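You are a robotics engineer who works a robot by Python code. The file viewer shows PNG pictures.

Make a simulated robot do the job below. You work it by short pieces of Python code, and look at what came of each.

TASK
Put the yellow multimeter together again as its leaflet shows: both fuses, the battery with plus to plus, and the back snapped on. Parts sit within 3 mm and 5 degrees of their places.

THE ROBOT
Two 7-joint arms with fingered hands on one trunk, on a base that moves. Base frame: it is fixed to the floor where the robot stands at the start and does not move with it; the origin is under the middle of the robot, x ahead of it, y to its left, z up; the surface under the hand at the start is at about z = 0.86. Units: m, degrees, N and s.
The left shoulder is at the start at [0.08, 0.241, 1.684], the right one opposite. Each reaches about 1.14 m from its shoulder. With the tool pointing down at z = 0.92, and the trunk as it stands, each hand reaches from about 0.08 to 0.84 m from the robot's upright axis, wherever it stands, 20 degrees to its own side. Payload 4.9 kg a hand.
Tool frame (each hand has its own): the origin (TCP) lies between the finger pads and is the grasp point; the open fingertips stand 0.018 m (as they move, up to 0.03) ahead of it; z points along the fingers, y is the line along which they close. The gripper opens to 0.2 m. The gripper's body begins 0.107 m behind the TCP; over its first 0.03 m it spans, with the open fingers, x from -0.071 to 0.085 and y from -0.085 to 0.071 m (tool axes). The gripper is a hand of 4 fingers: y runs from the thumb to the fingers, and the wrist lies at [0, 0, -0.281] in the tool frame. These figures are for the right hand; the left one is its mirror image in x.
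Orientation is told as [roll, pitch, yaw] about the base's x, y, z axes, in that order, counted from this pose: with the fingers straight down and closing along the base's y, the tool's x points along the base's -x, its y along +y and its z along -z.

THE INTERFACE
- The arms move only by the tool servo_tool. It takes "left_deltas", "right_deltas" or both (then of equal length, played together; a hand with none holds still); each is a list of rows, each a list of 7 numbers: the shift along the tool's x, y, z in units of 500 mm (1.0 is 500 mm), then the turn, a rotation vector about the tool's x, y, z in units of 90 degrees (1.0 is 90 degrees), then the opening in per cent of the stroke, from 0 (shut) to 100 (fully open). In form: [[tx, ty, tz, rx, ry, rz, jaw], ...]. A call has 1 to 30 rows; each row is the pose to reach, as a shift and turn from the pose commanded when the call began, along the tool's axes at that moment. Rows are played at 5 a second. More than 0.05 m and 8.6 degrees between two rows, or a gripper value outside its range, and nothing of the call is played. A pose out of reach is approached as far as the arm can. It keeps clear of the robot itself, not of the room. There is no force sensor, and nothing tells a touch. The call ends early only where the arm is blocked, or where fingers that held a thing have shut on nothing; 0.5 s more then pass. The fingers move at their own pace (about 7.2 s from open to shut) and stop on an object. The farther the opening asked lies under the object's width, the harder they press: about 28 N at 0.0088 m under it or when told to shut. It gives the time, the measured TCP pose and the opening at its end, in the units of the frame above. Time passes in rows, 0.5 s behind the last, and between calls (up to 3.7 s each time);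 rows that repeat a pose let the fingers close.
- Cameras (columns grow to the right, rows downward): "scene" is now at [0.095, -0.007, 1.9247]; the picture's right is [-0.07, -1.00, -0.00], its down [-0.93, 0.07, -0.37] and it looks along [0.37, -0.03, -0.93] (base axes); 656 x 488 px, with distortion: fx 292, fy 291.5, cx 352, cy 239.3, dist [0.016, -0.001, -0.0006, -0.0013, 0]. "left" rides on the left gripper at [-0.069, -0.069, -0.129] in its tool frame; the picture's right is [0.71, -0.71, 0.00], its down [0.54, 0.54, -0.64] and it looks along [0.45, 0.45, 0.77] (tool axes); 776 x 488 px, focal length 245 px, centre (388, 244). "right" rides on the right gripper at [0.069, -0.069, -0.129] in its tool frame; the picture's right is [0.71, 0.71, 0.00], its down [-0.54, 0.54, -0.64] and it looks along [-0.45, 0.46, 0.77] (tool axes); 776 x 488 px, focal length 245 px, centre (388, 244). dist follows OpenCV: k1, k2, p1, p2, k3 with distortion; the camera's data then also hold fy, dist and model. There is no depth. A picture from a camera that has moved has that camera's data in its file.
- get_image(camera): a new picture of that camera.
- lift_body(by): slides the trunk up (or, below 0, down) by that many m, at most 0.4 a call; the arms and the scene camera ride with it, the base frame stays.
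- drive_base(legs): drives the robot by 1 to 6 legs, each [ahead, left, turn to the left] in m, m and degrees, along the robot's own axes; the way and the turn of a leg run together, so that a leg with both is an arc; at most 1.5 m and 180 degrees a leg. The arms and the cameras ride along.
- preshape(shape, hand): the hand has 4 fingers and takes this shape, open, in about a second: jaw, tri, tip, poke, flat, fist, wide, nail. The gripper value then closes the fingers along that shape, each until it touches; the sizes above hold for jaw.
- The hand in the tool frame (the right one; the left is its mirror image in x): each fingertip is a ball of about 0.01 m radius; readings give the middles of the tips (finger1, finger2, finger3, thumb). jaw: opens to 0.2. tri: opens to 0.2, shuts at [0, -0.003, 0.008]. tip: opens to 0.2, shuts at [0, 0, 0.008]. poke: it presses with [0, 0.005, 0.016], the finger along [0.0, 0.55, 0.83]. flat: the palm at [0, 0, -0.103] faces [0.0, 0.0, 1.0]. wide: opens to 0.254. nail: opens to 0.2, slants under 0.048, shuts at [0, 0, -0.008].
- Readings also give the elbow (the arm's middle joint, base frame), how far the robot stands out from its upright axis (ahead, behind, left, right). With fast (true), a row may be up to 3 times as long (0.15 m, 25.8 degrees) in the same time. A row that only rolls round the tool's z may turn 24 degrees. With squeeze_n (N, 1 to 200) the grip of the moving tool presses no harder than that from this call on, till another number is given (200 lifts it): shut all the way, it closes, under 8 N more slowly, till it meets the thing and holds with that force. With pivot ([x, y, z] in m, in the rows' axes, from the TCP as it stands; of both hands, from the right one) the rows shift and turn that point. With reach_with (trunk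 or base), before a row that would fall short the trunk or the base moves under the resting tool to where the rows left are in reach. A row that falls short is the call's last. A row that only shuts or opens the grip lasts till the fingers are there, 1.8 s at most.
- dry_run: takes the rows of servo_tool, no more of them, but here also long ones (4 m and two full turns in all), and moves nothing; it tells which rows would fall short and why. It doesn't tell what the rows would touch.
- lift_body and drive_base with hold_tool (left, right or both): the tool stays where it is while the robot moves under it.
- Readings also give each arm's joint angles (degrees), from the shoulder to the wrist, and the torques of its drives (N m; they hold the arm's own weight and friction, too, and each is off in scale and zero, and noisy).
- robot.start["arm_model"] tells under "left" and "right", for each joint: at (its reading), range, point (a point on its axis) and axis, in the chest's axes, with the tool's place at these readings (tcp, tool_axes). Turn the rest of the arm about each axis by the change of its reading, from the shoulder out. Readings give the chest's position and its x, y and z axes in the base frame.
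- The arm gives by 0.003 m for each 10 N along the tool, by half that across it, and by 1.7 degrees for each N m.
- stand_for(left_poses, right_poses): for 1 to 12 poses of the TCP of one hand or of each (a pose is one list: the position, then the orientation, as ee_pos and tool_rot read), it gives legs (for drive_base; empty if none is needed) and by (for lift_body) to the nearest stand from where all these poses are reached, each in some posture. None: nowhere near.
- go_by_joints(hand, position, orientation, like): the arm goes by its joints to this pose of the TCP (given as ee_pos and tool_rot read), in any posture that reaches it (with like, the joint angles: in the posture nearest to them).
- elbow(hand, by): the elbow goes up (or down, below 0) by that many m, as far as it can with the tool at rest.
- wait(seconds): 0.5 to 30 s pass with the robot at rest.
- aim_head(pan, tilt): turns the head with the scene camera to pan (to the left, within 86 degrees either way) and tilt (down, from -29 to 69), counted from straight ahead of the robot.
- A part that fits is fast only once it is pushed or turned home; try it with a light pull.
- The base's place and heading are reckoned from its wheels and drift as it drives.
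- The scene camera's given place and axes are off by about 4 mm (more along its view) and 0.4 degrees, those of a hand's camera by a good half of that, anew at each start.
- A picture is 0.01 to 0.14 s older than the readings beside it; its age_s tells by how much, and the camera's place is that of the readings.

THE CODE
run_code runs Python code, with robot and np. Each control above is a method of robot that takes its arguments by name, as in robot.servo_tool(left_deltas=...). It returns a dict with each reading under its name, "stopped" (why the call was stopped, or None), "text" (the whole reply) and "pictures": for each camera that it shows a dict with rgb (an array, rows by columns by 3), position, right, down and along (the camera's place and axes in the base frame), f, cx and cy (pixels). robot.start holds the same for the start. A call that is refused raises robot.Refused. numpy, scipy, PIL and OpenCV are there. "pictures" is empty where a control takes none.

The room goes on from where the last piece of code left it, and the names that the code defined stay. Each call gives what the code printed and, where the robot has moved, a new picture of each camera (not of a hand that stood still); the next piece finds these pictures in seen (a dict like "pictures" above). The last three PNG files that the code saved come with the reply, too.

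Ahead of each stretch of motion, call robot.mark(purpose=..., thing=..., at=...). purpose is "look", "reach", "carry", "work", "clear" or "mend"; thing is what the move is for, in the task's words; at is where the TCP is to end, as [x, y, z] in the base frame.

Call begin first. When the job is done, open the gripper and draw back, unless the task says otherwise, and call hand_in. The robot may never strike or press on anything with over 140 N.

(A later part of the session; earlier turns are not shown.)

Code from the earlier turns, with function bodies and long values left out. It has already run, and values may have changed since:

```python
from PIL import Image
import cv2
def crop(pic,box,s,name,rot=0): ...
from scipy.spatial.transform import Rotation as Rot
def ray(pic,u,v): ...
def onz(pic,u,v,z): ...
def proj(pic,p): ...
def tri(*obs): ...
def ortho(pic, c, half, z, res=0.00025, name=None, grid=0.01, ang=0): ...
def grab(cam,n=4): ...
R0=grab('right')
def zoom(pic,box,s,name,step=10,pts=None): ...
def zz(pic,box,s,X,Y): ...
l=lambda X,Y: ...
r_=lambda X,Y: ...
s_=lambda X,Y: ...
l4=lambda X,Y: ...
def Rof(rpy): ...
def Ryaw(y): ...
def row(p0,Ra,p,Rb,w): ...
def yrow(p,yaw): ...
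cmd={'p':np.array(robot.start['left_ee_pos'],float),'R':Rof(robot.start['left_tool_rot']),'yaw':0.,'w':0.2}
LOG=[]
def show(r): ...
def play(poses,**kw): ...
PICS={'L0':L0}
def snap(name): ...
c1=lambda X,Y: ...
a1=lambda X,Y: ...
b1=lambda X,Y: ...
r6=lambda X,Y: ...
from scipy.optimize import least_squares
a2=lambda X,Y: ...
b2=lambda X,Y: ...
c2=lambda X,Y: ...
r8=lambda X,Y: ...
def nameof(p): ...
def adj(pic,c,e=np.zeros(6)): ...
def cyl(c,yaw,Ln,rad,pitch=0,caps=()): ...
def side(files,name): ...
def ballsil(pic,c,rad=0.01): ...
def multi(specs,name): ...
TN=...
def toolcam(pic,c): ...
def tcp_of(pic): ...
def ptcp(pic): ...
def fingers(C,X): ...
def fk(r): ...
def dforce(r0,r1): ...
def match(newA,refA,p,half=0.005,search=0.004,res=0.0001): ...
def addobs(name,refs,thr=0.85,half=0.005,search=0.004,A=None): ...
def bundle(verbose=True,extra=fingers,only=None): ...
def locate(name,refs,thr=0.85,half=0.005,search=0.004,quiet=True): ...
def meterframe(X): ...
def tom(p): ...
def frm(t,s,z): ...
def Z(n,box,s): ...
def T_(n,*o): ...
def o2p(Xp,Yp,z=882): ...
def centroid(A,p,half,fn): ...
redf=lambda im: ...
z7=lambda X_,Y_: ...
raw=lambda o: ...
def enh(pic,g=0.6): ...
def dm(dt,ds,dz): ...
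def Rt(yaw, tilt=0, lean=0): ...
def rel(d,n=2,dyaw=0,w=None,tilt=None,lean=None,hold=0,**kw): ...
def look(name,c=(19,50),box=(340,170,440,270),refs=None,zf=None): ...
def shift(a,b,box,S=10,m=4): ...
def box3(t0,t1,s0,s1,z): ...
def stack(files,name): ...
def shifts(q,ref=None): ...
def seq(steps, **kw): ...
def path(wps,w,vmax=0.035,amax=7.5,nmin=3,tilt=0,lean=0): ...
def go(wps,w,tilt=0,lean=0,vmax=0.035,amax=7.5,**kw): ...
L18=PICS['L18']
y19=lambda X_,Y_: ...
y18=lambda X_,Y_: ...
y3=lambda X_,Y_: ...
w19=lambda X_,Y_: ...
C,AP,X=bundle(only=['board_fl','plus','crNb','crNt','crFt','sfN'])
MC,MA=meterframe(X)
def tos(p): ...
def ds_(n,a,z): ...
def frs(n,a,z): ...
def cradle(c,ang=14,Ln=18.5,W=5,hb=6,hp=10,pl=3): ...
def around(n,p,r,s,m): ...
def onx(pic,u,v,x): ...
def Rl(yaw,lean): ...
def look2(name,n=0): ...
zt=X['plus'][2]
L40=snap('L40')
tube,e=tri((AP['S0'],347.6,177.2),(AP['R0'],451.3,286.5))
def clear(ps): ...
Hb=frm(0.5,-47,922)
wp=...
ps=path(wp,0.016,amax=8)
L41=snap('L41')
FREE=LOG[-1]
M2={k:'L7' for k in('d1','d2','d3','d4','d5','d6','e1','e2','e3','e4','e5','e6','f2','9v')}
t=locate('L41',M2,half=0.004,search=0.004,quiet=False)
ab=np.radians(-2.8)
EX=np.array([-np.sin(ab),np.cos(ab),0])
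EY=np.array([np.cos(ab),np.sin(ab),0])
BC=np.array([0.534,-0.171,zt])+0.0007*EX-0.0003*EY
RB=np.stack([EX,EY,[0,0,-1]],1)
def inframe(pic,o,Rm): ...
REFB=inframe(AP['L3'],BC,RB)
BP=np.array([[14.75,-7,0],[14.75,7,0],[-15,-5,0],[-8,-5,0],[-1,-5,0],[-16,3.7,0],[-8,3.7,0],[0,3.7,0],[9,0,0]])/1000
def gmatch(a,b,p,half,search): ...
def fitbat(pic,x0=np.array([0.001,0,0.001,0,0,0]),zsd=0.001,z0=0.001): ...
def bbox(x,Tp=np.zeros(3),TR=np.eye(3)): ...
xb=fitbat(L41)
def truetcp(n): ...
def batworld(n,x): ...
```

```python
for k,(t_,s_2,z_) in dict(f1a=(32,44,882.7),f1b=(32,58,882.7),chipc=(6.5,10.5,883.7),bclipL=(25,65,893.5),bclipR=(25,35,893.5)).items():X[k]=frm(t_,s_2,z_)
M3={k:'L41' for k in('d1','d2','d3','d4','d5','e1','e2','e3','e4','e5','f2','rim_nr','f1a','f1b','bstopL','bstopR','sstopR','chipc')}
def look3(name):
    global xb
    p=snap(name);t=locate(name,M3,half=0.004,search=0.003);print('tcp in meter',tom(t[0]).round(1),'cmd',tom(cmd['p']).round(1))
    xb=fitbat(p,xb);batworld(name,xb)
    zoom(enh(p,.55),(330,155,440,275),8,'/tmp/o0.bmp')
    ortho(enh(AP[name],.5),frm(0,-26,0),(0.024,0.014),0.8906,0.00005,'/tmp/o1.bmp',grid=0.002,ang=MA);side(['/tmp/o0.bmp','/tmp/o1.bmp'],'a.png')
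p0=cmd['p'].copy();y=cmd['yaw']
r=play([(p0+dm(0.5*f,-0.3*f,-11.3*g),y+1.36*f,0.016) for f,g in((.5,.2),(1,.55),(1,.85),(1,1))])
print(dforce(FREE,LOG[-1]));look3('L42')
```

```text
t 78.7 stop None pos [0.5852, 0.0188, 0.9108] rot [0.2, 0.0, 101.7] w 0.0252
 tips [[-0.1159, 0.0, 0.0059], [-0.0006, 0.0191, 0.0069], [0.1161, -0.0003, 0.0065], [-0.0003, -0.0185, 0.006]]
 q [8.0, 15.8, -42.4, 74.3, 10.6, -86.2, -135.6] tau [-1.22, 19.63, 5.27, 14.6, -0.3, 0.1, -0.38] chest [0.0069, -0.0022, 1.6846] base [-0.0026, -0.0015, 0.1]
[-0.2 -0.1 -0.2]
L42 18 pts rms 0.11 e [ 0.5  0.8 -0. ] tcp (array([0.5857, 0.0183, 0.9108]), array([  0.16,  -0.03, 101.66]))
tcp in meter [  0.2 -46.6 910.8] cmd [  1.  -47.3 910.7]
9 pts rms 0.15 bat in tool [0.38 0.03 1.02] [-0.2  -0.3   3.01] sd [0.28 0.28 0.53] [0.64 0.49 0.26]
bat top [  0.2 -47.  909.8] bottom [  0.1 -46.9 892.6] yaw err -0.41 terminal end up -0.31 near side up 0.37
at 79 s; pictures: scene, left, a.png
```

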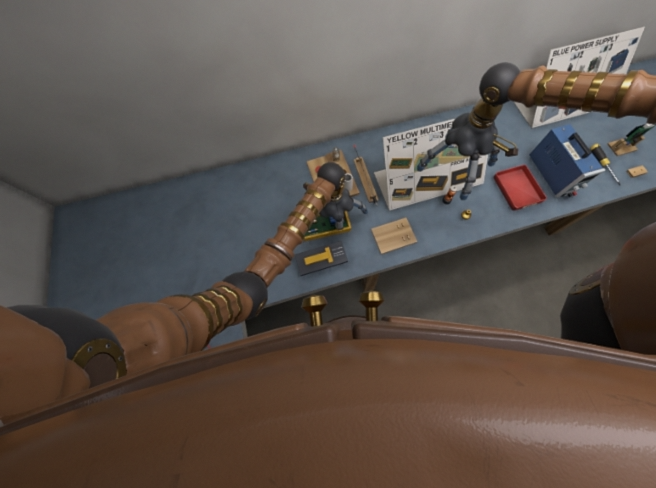

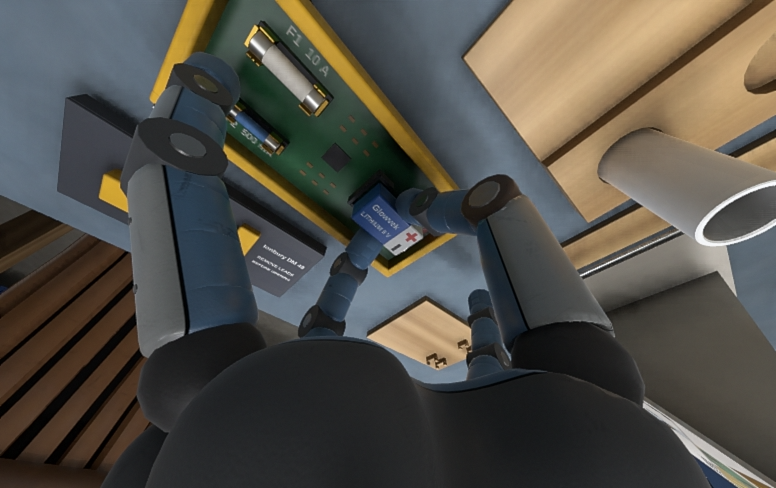

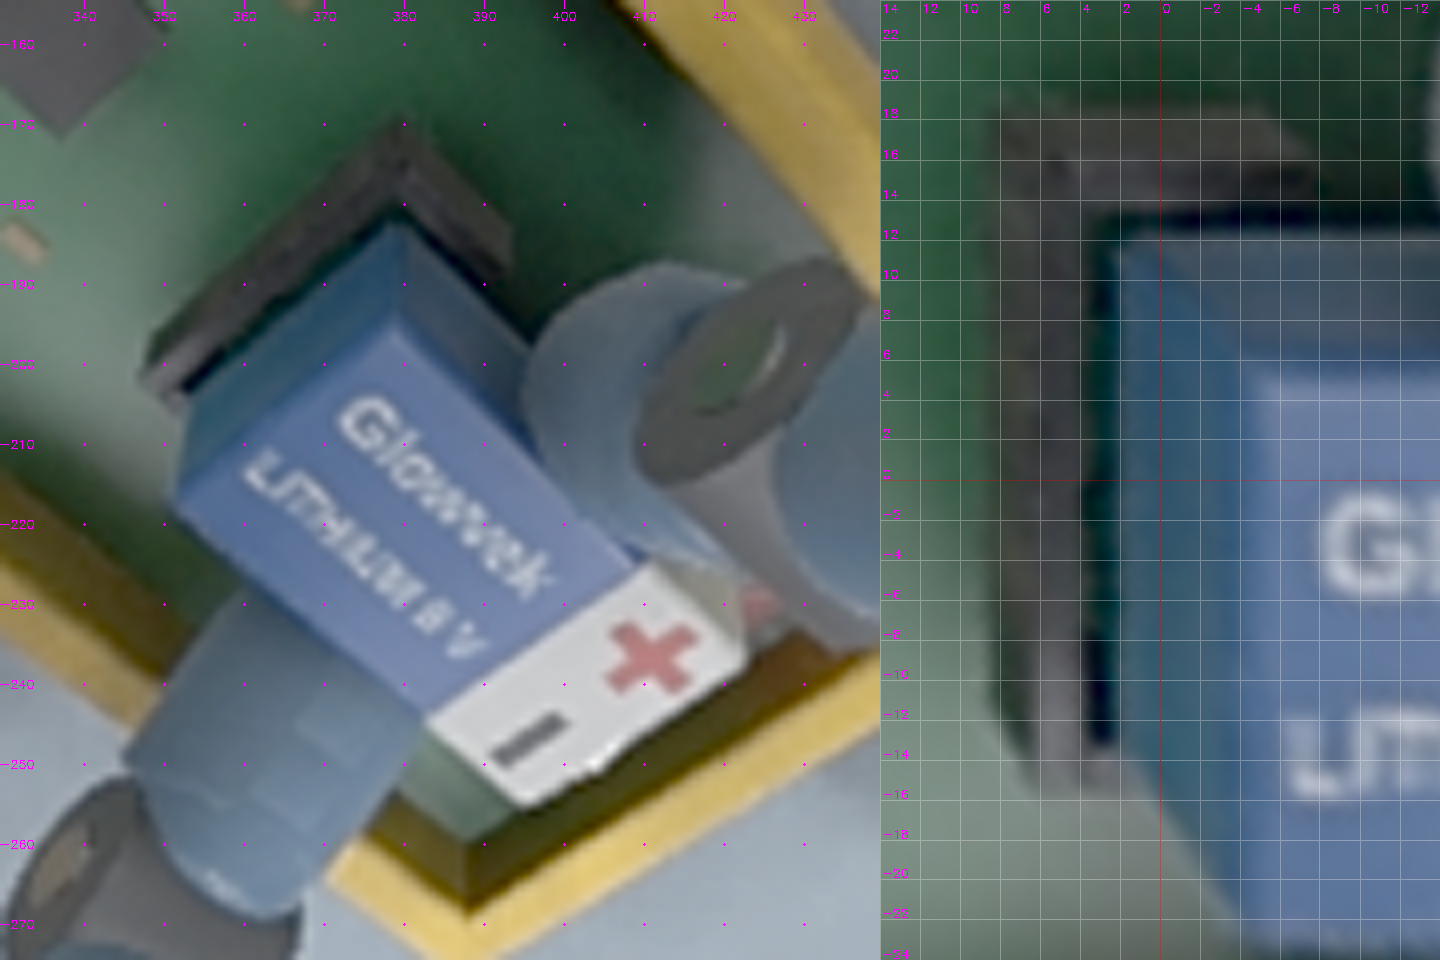

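```python
FREE=LOG[-1]
robot.mark(purpose='work',thing='battery',at=[float(a) for a in frm(0,-47,900.5)])
r=rel(dm(-0.25,0.05,-7),5,0.35)
print(dforce(FREE,LOG[-1]));look3('L43')
```

```text
t 80.0 stop None pos [0.5854, 0.0183, 0.9057] rot [-0.4, 0.0, 102.3] w 0.0254
 tips [[-0.1159, 0.0, 0.0059], [-0.0006, 0.0191, 0.0069], [0.1161, -0.0003, 0.0065], [-0.0003, -0.0185, 0.006]]
 q [7.9, 15.5, -42.4, 73.9, 10.2, -85.1, -135.1] tau [-2.05, 19.02, 5.22, 12.57, -0.19, 0.26, -0.32] chest [0.0063, -0.0022, 1.6846] base [-0.0026, -0.0015, 0.1]
[-0.6  0.5  4.3]
L43 18 pts rms 0.14 e [ 0.2  1.3 -0.7] tcp (array([0.585 , 0.0183, 0.9056]), array([ -0.27,   0.03, 102.15]))
tcp in meter [ -0.5 -46.5 905.6] cmd [  0.7 -47.2 903.7]
9 pts rms 0.11 bat in tool [0.31 0.15 0.65] [-0.25 -0.22  2.91] sd [0.28 0.28 0.54] [0.62 0.48 0.26]
bat top [ -0.6 -46.8 904.9] bottom [ -0.6 -46.8 887.7] yaw err 0.18 terminal end up -0.19 near side up -0.01
at 80 s; pictures: scene, left, a.png
```

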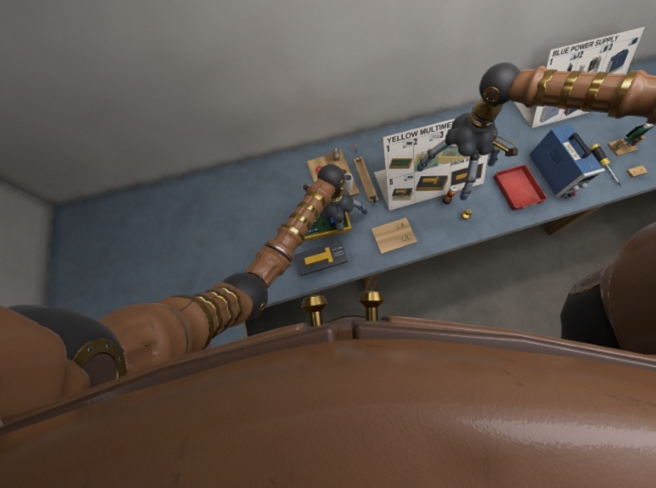

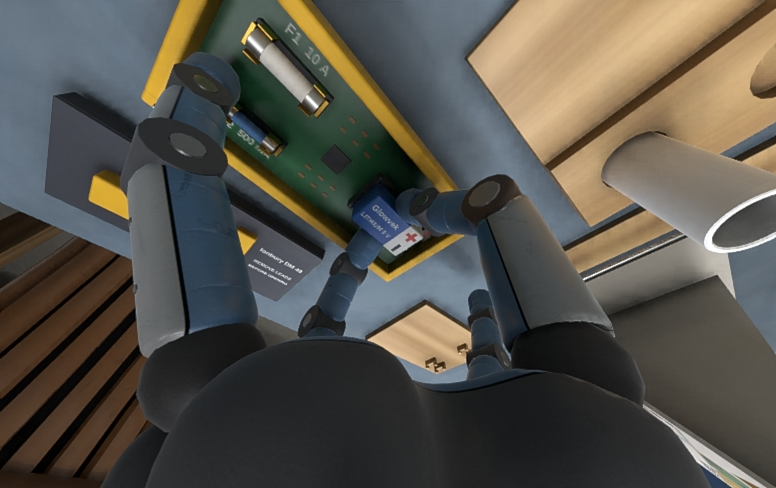

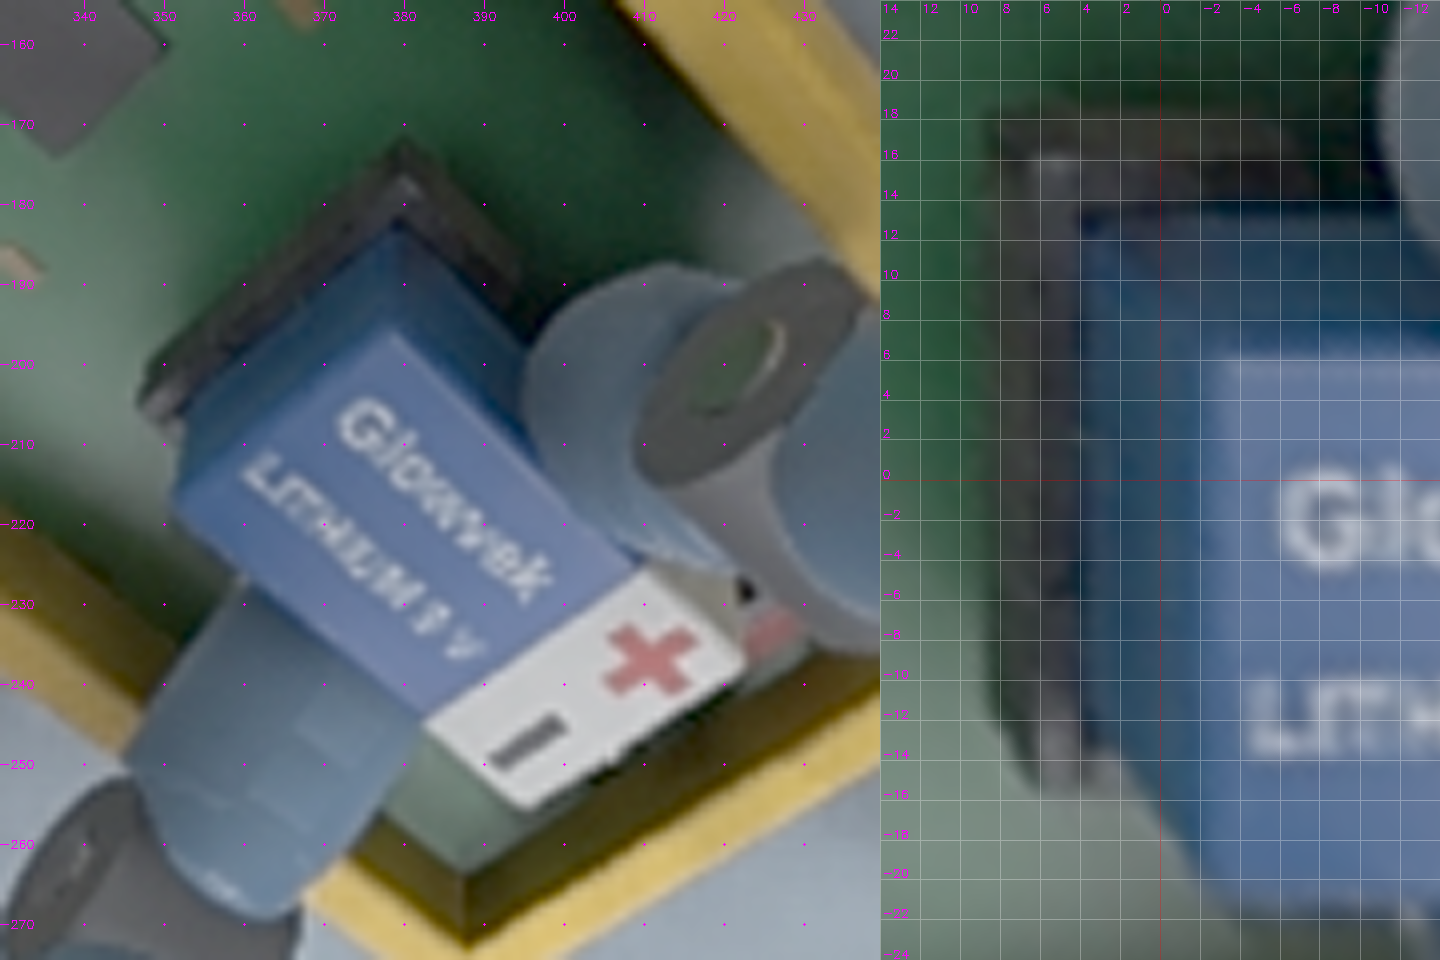

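```python
r=rel(dm(0.3,-0.1,-11),6,0)
print(dforce(FREE,LOG[-1]));look3('L44')
```

```text
t 81.4 stop None pos [0.5867, 0.0178, 0.8995] rot [-0.3, 0.0, 102.2] w 0.0255
 tips [[-0.1159, 0.0, 0.0059], [-0.0006, 0.0191, 0.0069], [0.1161, -0.0003, 0.0065], [-0.0003, -0.0185, 0.006]]
 q [7.5, 16.1, -42.4, 72.3, 10.7, -84.1, -135.1] tau [-1.75, 16.78, 5.25, 9.33, -0.58, 0.88, -0.35] chest [0.0048, -0.0026, 1.6839] base [-0.0026, -0.0015, 0.1]
[-3.3  0.5 13.8]
L44 18 pts rms 0.16 e [ 1.1  1.1 -0.1] tcp (array([0.5858, 0.0184, 0.8997]), array([ -0.28,   0.09, 102.09]))
tcp in meter [  0.3 -46.5 899.7] cmd [  1.1 -47.3 892.7]
9 pts rms 0.94 bat in tool [0.44 0.48 0.73] [-0.07 -0.12  3.15] sd [0.3  0.3  0.58] [0.64 0.5  0.26]
bat top [ -0.1 -47.  898.9] bottom [ -0.  -47.  881.7] yaw err -0.12 terminal end up -0.04 near side up -0.21
at 81 s; pictures: scene, left, a.png
```

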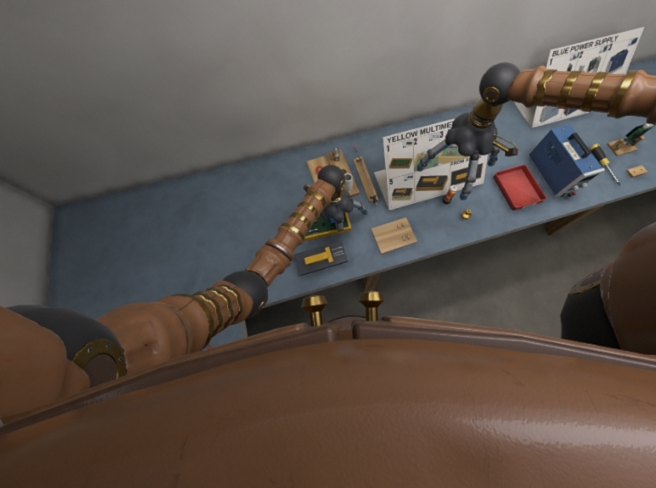

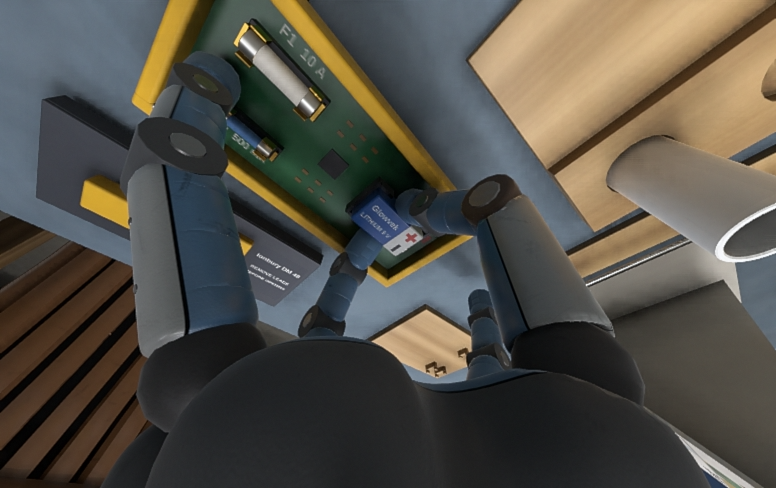

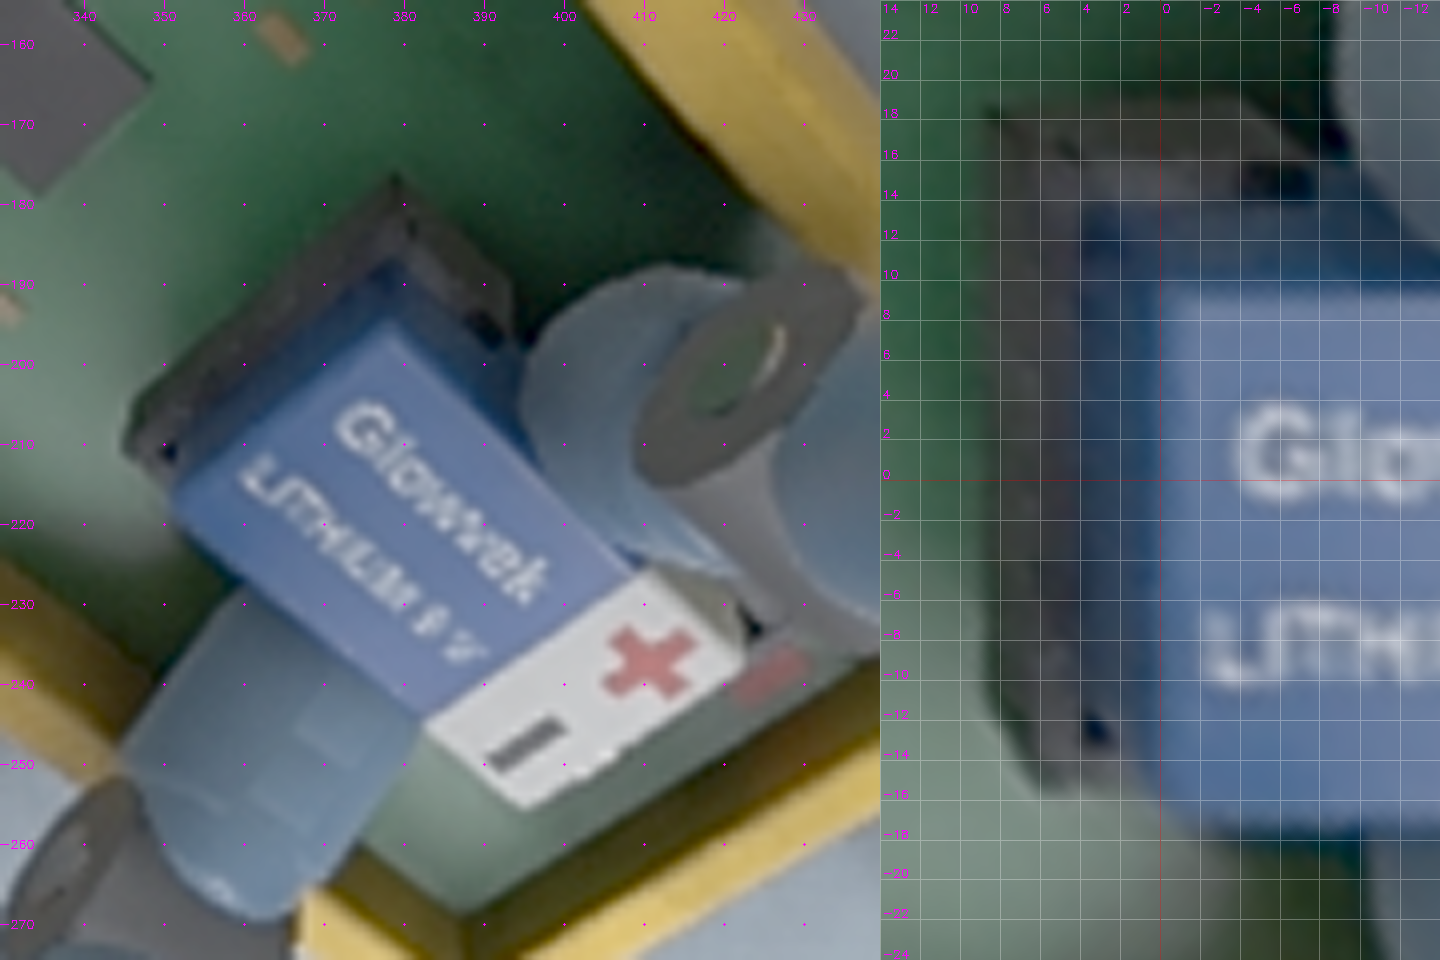

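```python
r=seq([(0,0,-1.2,.016),(-0.2,0,3,.016),(-0.4,0,6.5,.016),(-0.4,0,8.7,.016)])
print(dforce(PICS['L41']['read'],LOG[-1]));look3('L45')
for n in('L42','L44','L45'):print(n,[match(AP[n],AP['L41'],onz(AP['L41'],*uv,z),0.006,0.004)[1:] for uv,z in(((457,55),0.868),((285,292),0.875))])
```

```text
t 82.6 stop None pos [0.5858, 0.0174, 0.9018] rot [-0.2, 0.0, 102.0] w 0.0256
 tips [[-0.1159, 0.0, 0.0059], [0.0005, 0.0199, 0.0074], [0.1161, -0.0003, 0.0065], [-0.0003, -0.0185, 0.006]]
 q [7.8, 15.7, -42.4, 73.1, 10.4, -84.6, -135.3] tau [-1.78, 20.69, 5.4, 14.84, -0.17, 0.02, -0.29] chest [0.0077, -0.0023, 1.6837] base [-0.0025, -0.0015, 0.1]
[ 0.2  0.  -1.7]
L45 17 pts rms 0.18 e [ 1.2  1.9 -0.8] tcp (array([0.5859, 0.0186, 0.9008]), array([  0.  ,  -0.11, 102.17]))
tcp in meter [  0.5 -46.4 900.8] cmd [  0.7 -47.4 901.4]
9 pts rms 0.33 bat in tool [0.2  0.3  0.74] [0.44 0.   3.18] sd [0.28 0.29 0.55] [0.64 0.49 0.26]
bat top [  0.2 -46.6 900. ] bottom [  0.3 -46.6 882.8] yaw err -0.07 terminal end up -0.12 near side up -0.43
L42 [(0.9946576952934265, array([0., 0.])), (0.9888561964035034, array([0.5, 0.1]))]
L44 [(0.9926201701164246, array([-0.1,  0.1])), (0.9775925874710083, array([0.2, 0.2]))]
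L45 [(0.9940395951271057, array([0.6, 0.8])), (0.9871090650558472, array([1.5, 0. ]))]
at 83 s; pictures: scene, a.png
```

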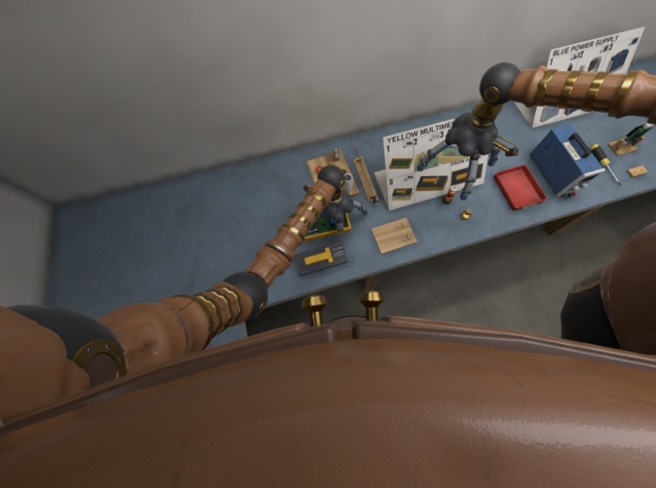

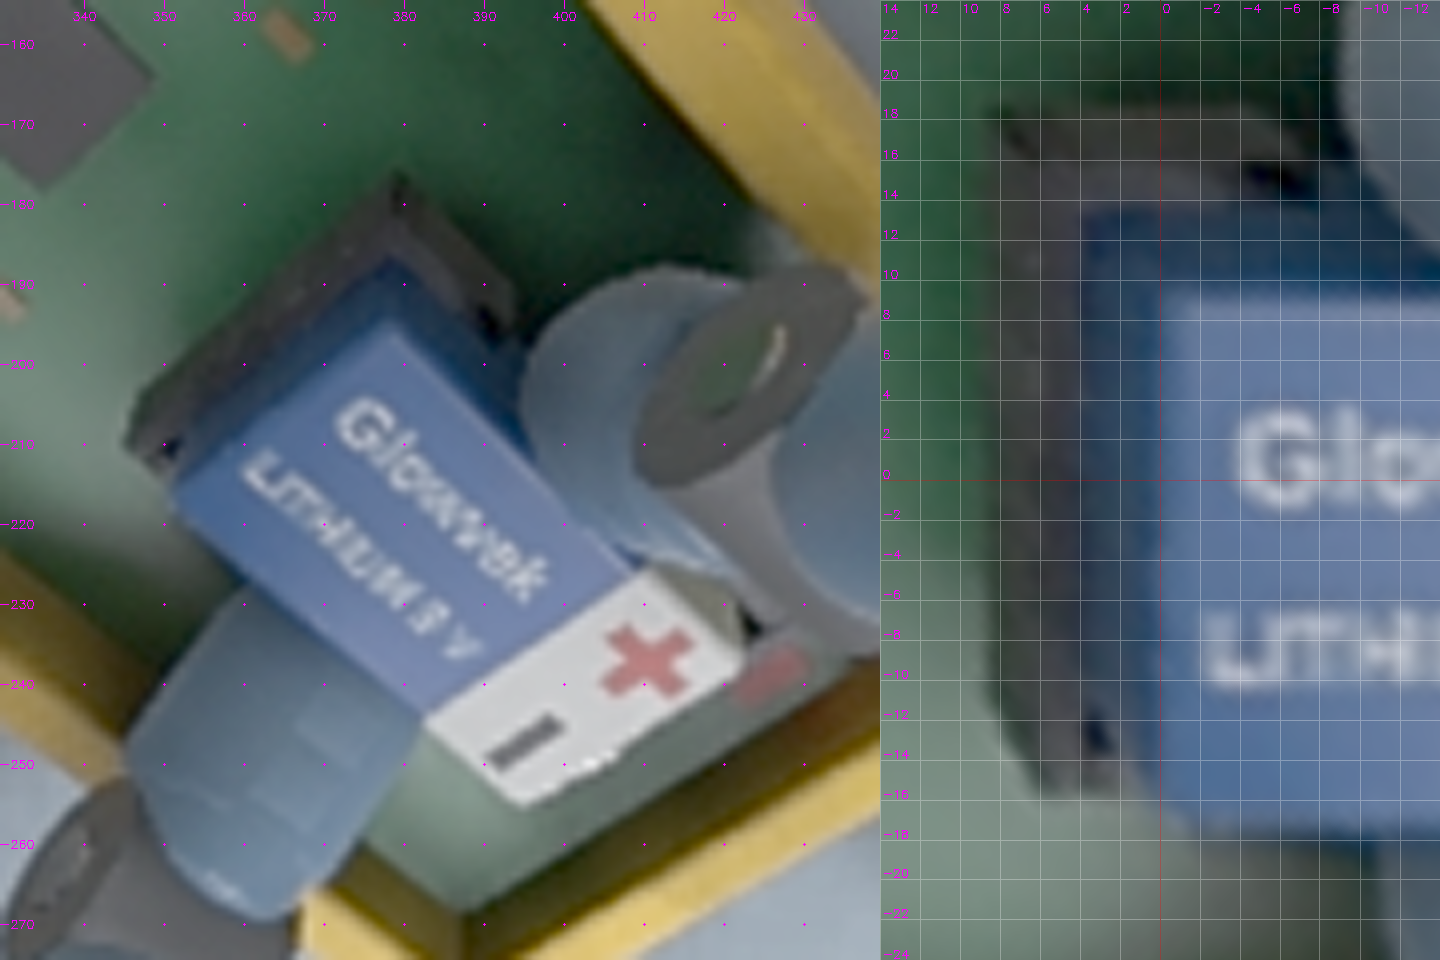

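```python
zoom(enh(L18,.7),(380,0,700,200),4,'a.png',step=20)
zoom(enh(PICS['L44'],.7),(25,80,335,315),4,'b.png',step=20)
multi([(enh(L40,.6),(570,235,725,360),5,None),(enh(PICS['L28'],.6),(650,0,776,170),4,None)],'c.png')
```

```text
at 83 s; pictures: a.png, b.png, c.png
```

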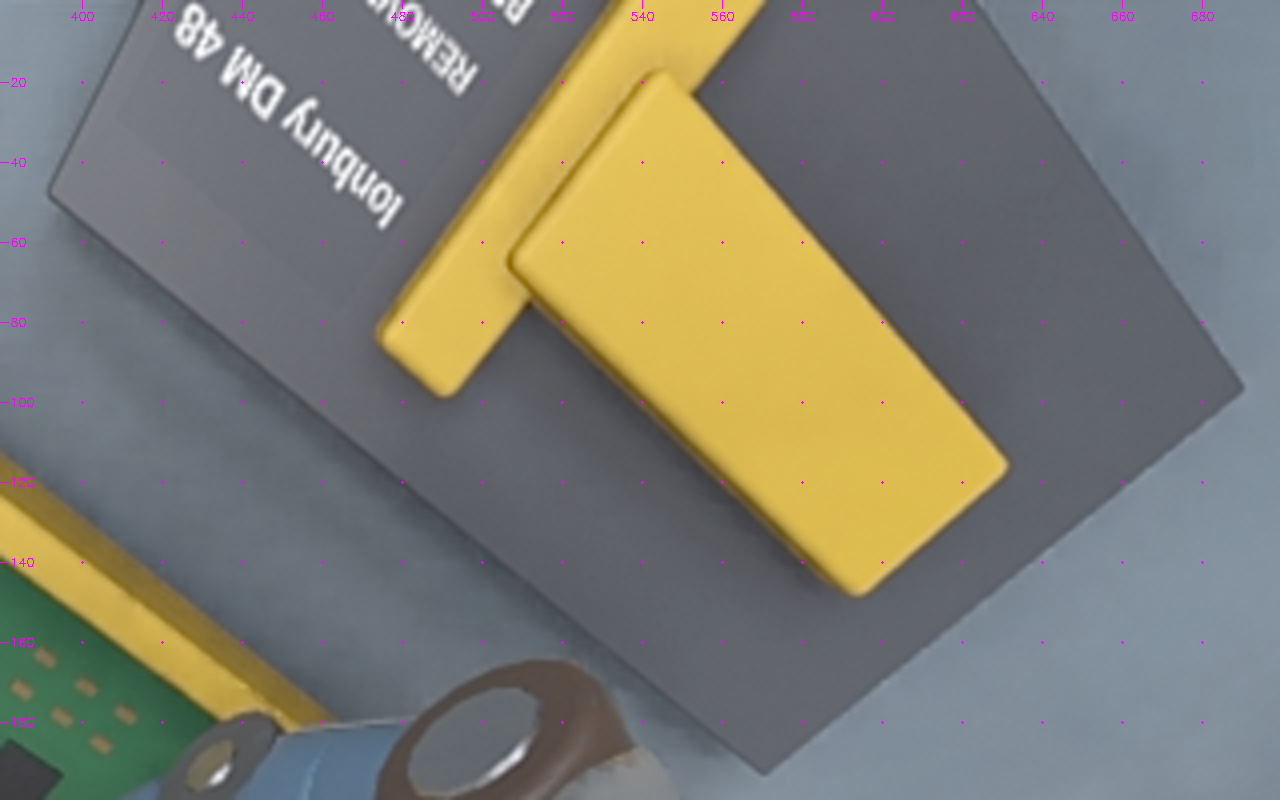

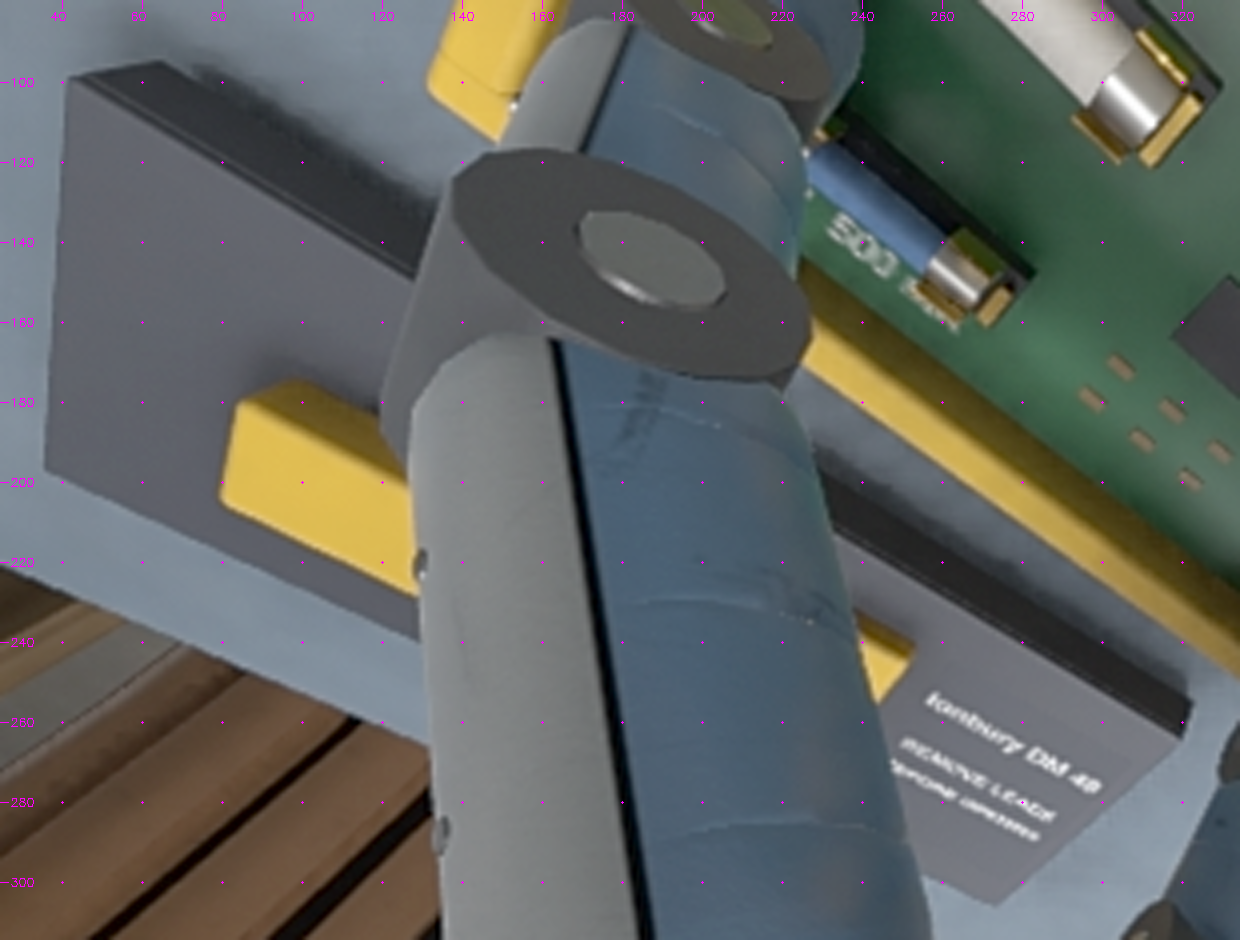

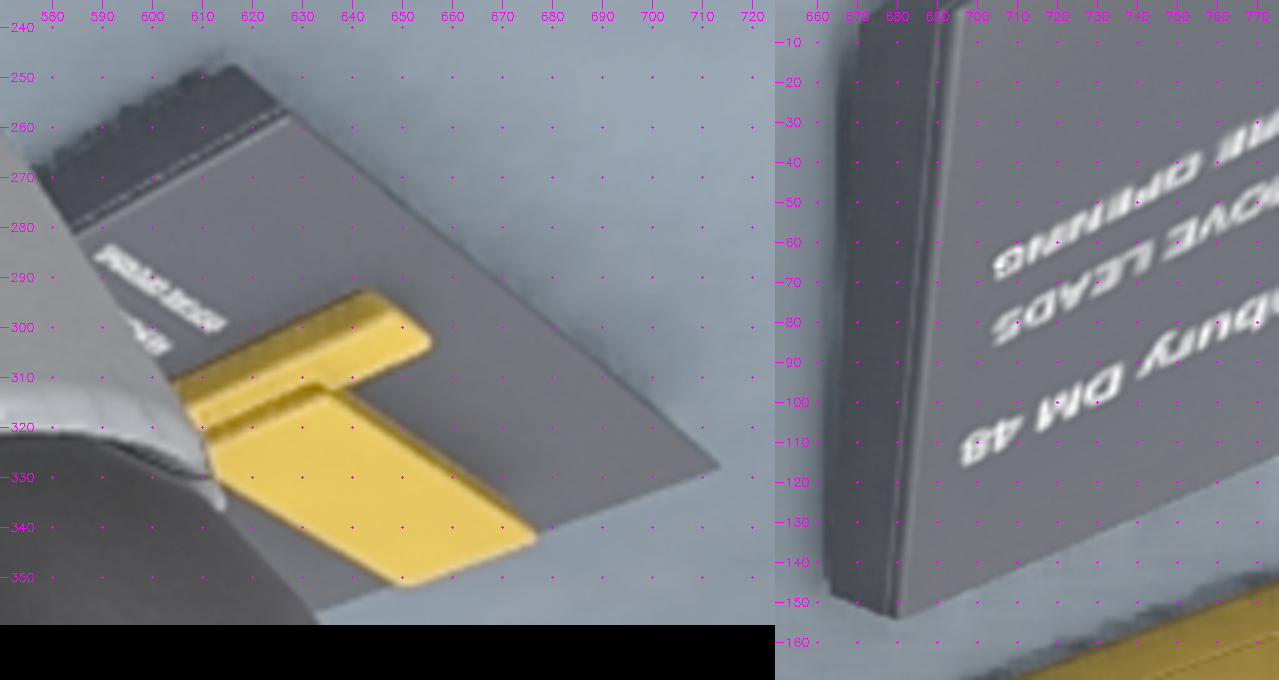

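```python
ka=Z('L18',(380,0),4);kb=Z('L44',(25,80),4);kc=Z('L40',(570,235),5);kd=lambda X_,Y_:Z('L28',(650,0),4)(X_-775,Y_);k1=Z('L1',(280,140),6)
K={}
for n,o in dict(FL=[ka(765,777),kb(66,76),k1(549,855)],NL=[ka(1247,388),kb(43,470),kc(721,466),k1(823,991)],FR=[ka(45,195),kb(1182,739),kd(897,620)],NR=[kb(996,908),kc(291,113)],
  sFL=[ka(858,601),kb(236,401),k1(727,878),kc(409,588)],sNL=[ka(1012,465),kb(219,501),k1(813,925),kc(541,540)],sNR=[ka(661,65),kc(330,392)],bFR=[kb(1194,701),kd(829,595)],bFL=[kb(163,60),k1(553,820)]).items():
    K[n],e=tri(*o);print(n,K[n],e)
KC=np.mean([K[k] for k in('FL','NL','FR','NR')],0);d=K['FL']+K['NL']-K['FR']-K['NR'];KA=np.degrees(np.arctan2(d[1],d[0]))-90
print(KC,KA,np.linalg.norm(d)/2,np.linalg.norm(K['FL']+K['FR']-K['NL']-K['NR'])/2)
def tok(p):
    d=np.array(p)-KC;a=np.radians(KA);return (np.array([d[0]*np.cos(a)+d[1]*np.sin(a),-d[0]*np.sin(a)+d[1]*np.cos(a),d[2]])*1000).round(1)
def frk(t,s,z):
    a=np.radians(KA);return KC+np.array([t*np.cos(a)-s*np.sin(a),t*np.sin(a)+s*np.cos(a),z])/1000
for k in K:print(k,tok(K[k]))
ortho(enh(AP['L38'],.7),KC,(0.05,0.1),KC[2],0.00017,'/tmp/o0.bmp',ang=KA);ortho(enh(AP['L18'],.7),KC,(0.05,0.1),K['sFL'][2],0.00017,'/tmp/o1.bmp',ang=KA);stack(['/tmp/o0.bmp','/tmp/o1.bmp'],'a.png')
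src=np.float32([[408.3,351],[24,228.5],[210,41],[444,189.3]]);Hm=cv2.getPerspectiveTransform(src,np.float32([[0,0],[1260,0],[1260,900],[0,900]]))
Image.fromarray(cv2.warpPerspective(R0['rgb'],Hm,(1260,900),flags=cv2.INTER_CUBIC)).save('b.png')
```

```text
FL [0.4644 0.1832 0.8763] [0.6, 0.4, 1.0]
NL [0.3807 0.1646 0.8763] [0.1, 0.3, 0.9, 0.6]
FR [0.5055 0.0051 0.8766] [0.7, 0.3, 0.4]
NR [ 0.4212 -0.0143  0.8765] [0.4, 0.4]
sFL [0.4415 0.1476 0.888 ] [0.5, 0.3, 0.9, 1.6]
sNL [0.4169 0.1418 0.8882] [0.5, 0.6, 0.2, 0.9]
sNR [0.4369 0.0528 0.8877] [0.9, 0.9]
bFR [0.5054 0.0052 0.864 ] [0.0, 0.0]
bFL [0.4626 0.1843 0.8618] [0.1, 0.1]
[0.443  0.0846 0.8764] 12.872406366501835 0.18309075775020447 0.08611614278126681
FL [42.9 91.3 -0.2]
NL [-42.9  91.8  -0.1]
FR [ 43.2 -91.5   0.2]
NR [-43.2 -91.6   0.1]
sFL [12.6 61.7 11.6]
sNL [-12.6  61.5  11.8]
sNR [-13.  -29.7  11.3]
bFR [ 43.2 -91.3 -12.4]
bFL [ 41.3  92.8 -14.6]
at 83 s; pictures: a.png, b.png
```

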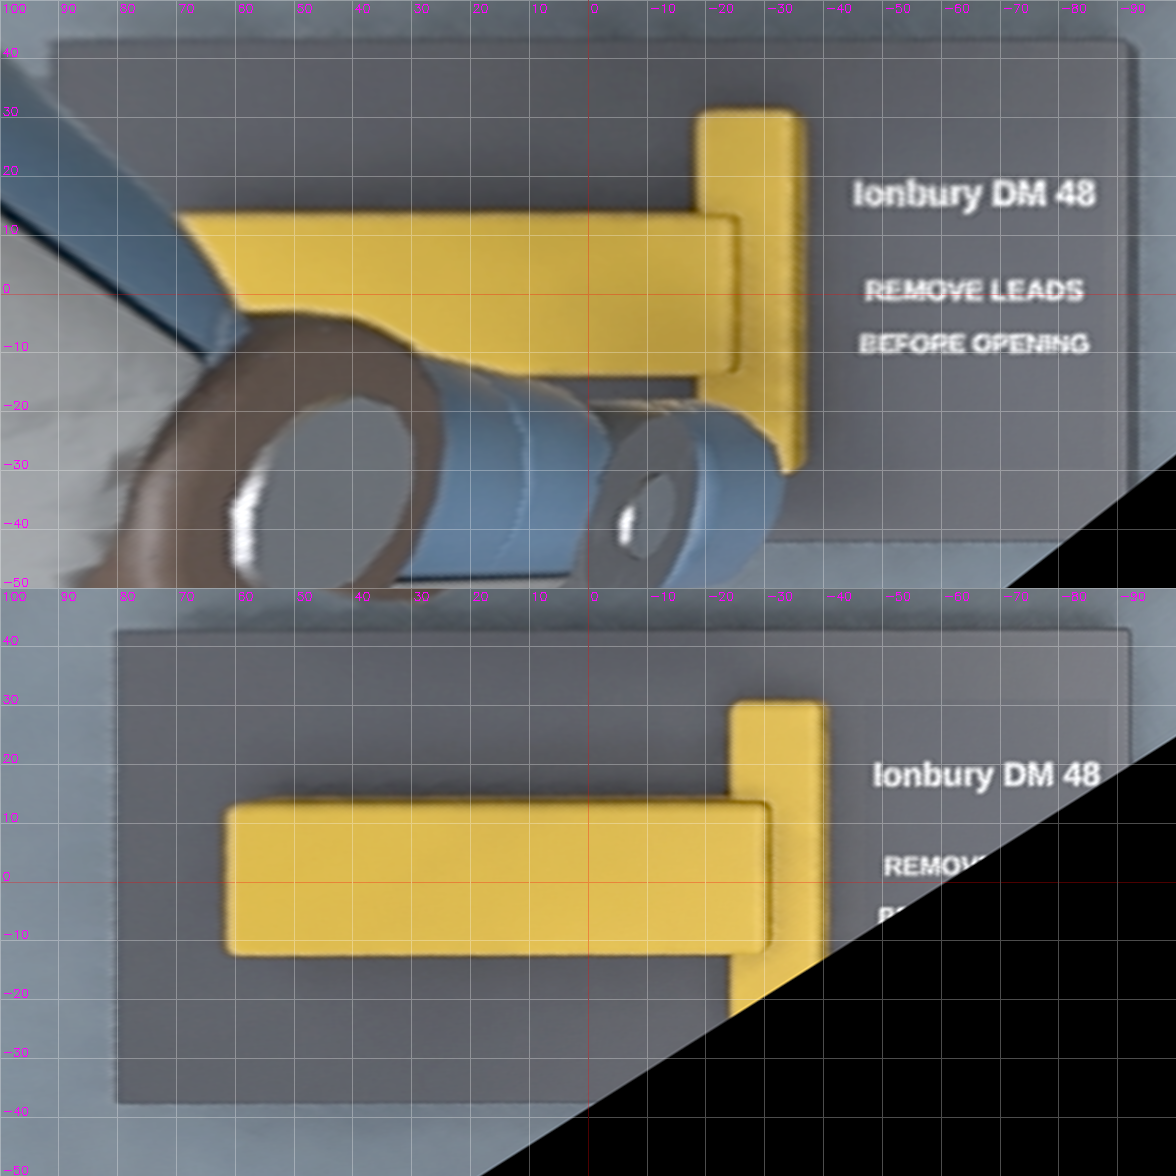

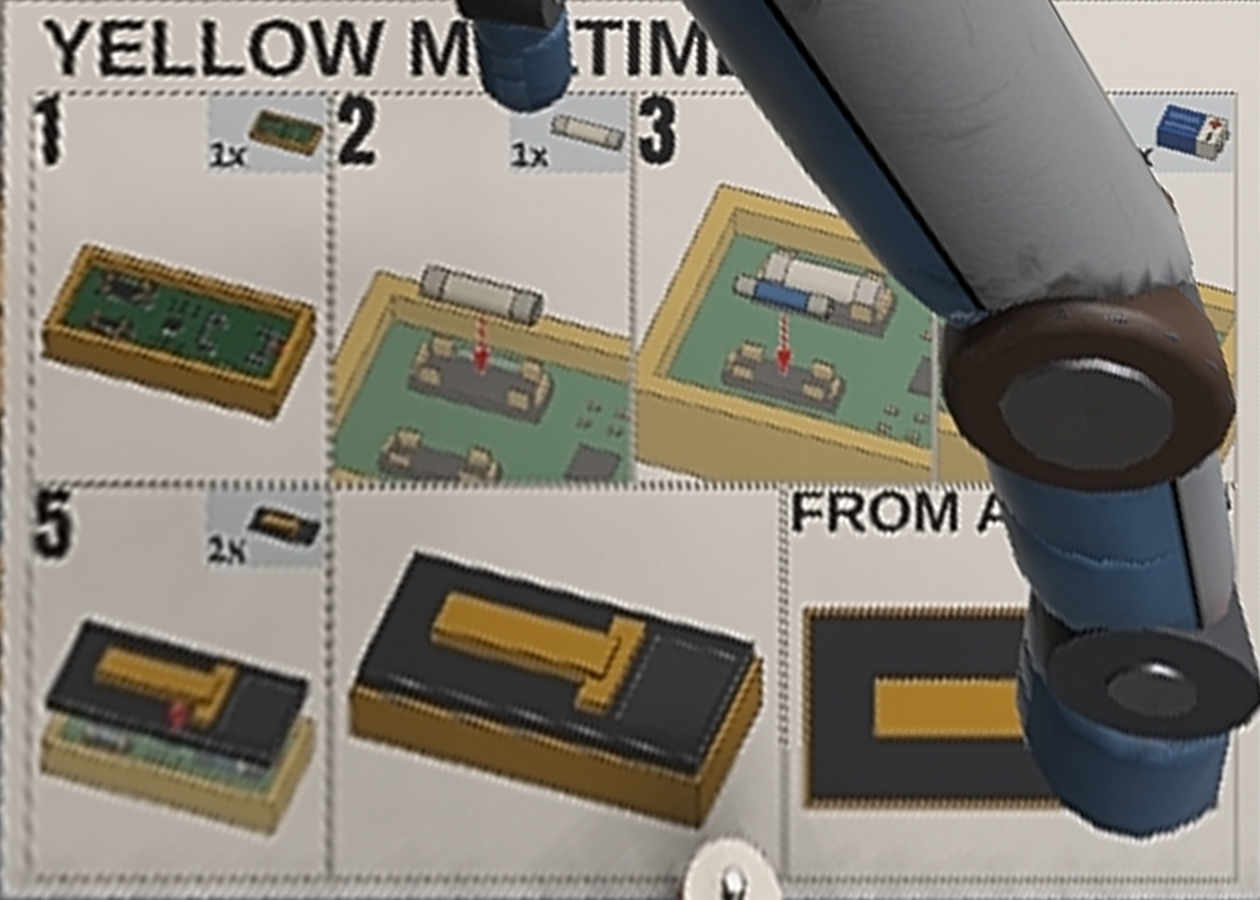

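```python
robot.mark(purpose='clear',thing='battery',at=[float(a) for a in frm(-25,-38,930)])
r=seq([(0,0,-2.4,.016,-0.7),(0,0,-2.8,.016,-2),(0,0,-2.4,.030,-2.2),(0,0,-2,.030,-2.2),(0,0,-1.2,.030,-2.2),(0,0,0.5,.030,-2.2),(0,0,6,.032,-1.8),(-2,1,16,.042,-1),(-12,5,26,.042,-.3),(-25,9,29,.042,0)])
L46=snap('L46');t=locate('L46',M3,half=0.004,search=0.004);print(tom(t[0]))
X['wb1']=onz(AP['L41'],457,55,0.868);X['tubeB']=onz(AP['L41'],536,153,0.872)
for k in('FL','NL','FR','NR','sFL','sNL'):X['k'+k]=K[k]
for k in('wb1','tubeB','kFL','kNL','kNR'):print(k,match(AP['L46'],AP['L41'],X[k],0.006,0.004)[1:])
ortho(enh(AP['L46'],.7),frm(0,-47,0),(0.022,0.036),0.8997,0.00006,'a.png',grid=0.002,ang=MA)
```

```text
t 85.1 stop None pos [0.5578, 0.0219, 0.9306] rot [-0.2, 0.1, 102.0] w 0.0414
 tips [[-0.1444, 0.0001, -0.0118], [0.0001, 0.03, 0.0083], [0.1448, 0.0003, -0.0118], [-0.0001, -0.031, 0.0075]]
 q [12.2, 11.1, -44.4, 82.5, 7.7, -90.2, -136.2] tau [-2.12, 17.89, 4.95, 14.64, -0.19, 0.16, -0.33] chest [0.0061, -0.0034, 1.6845] base [-0.0026, -0.0015, 0.1]
L46 12 pts rms 0.25 e [0.1 1.3 0.4] tcp (array([0.5584, 0.0224, 0.9316]), array([ -0.16,   0.03, 102.09]))
[-26.0625 -38.3303 931.6407]
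wb1 (0.9809937477111816, array([0.4, 0.5]))
tubeB (0.9475477337837219, array([0.3, 0.4]))
kFL (0.4941542148590088, array([-1.9, -4. ]))
kNL (0.12637396156787872, array([4., 4.]))
kNR (0.9804061055183411, array([1.1, 0.1]))
at 85 s; pictures: scene, left, a.png
```

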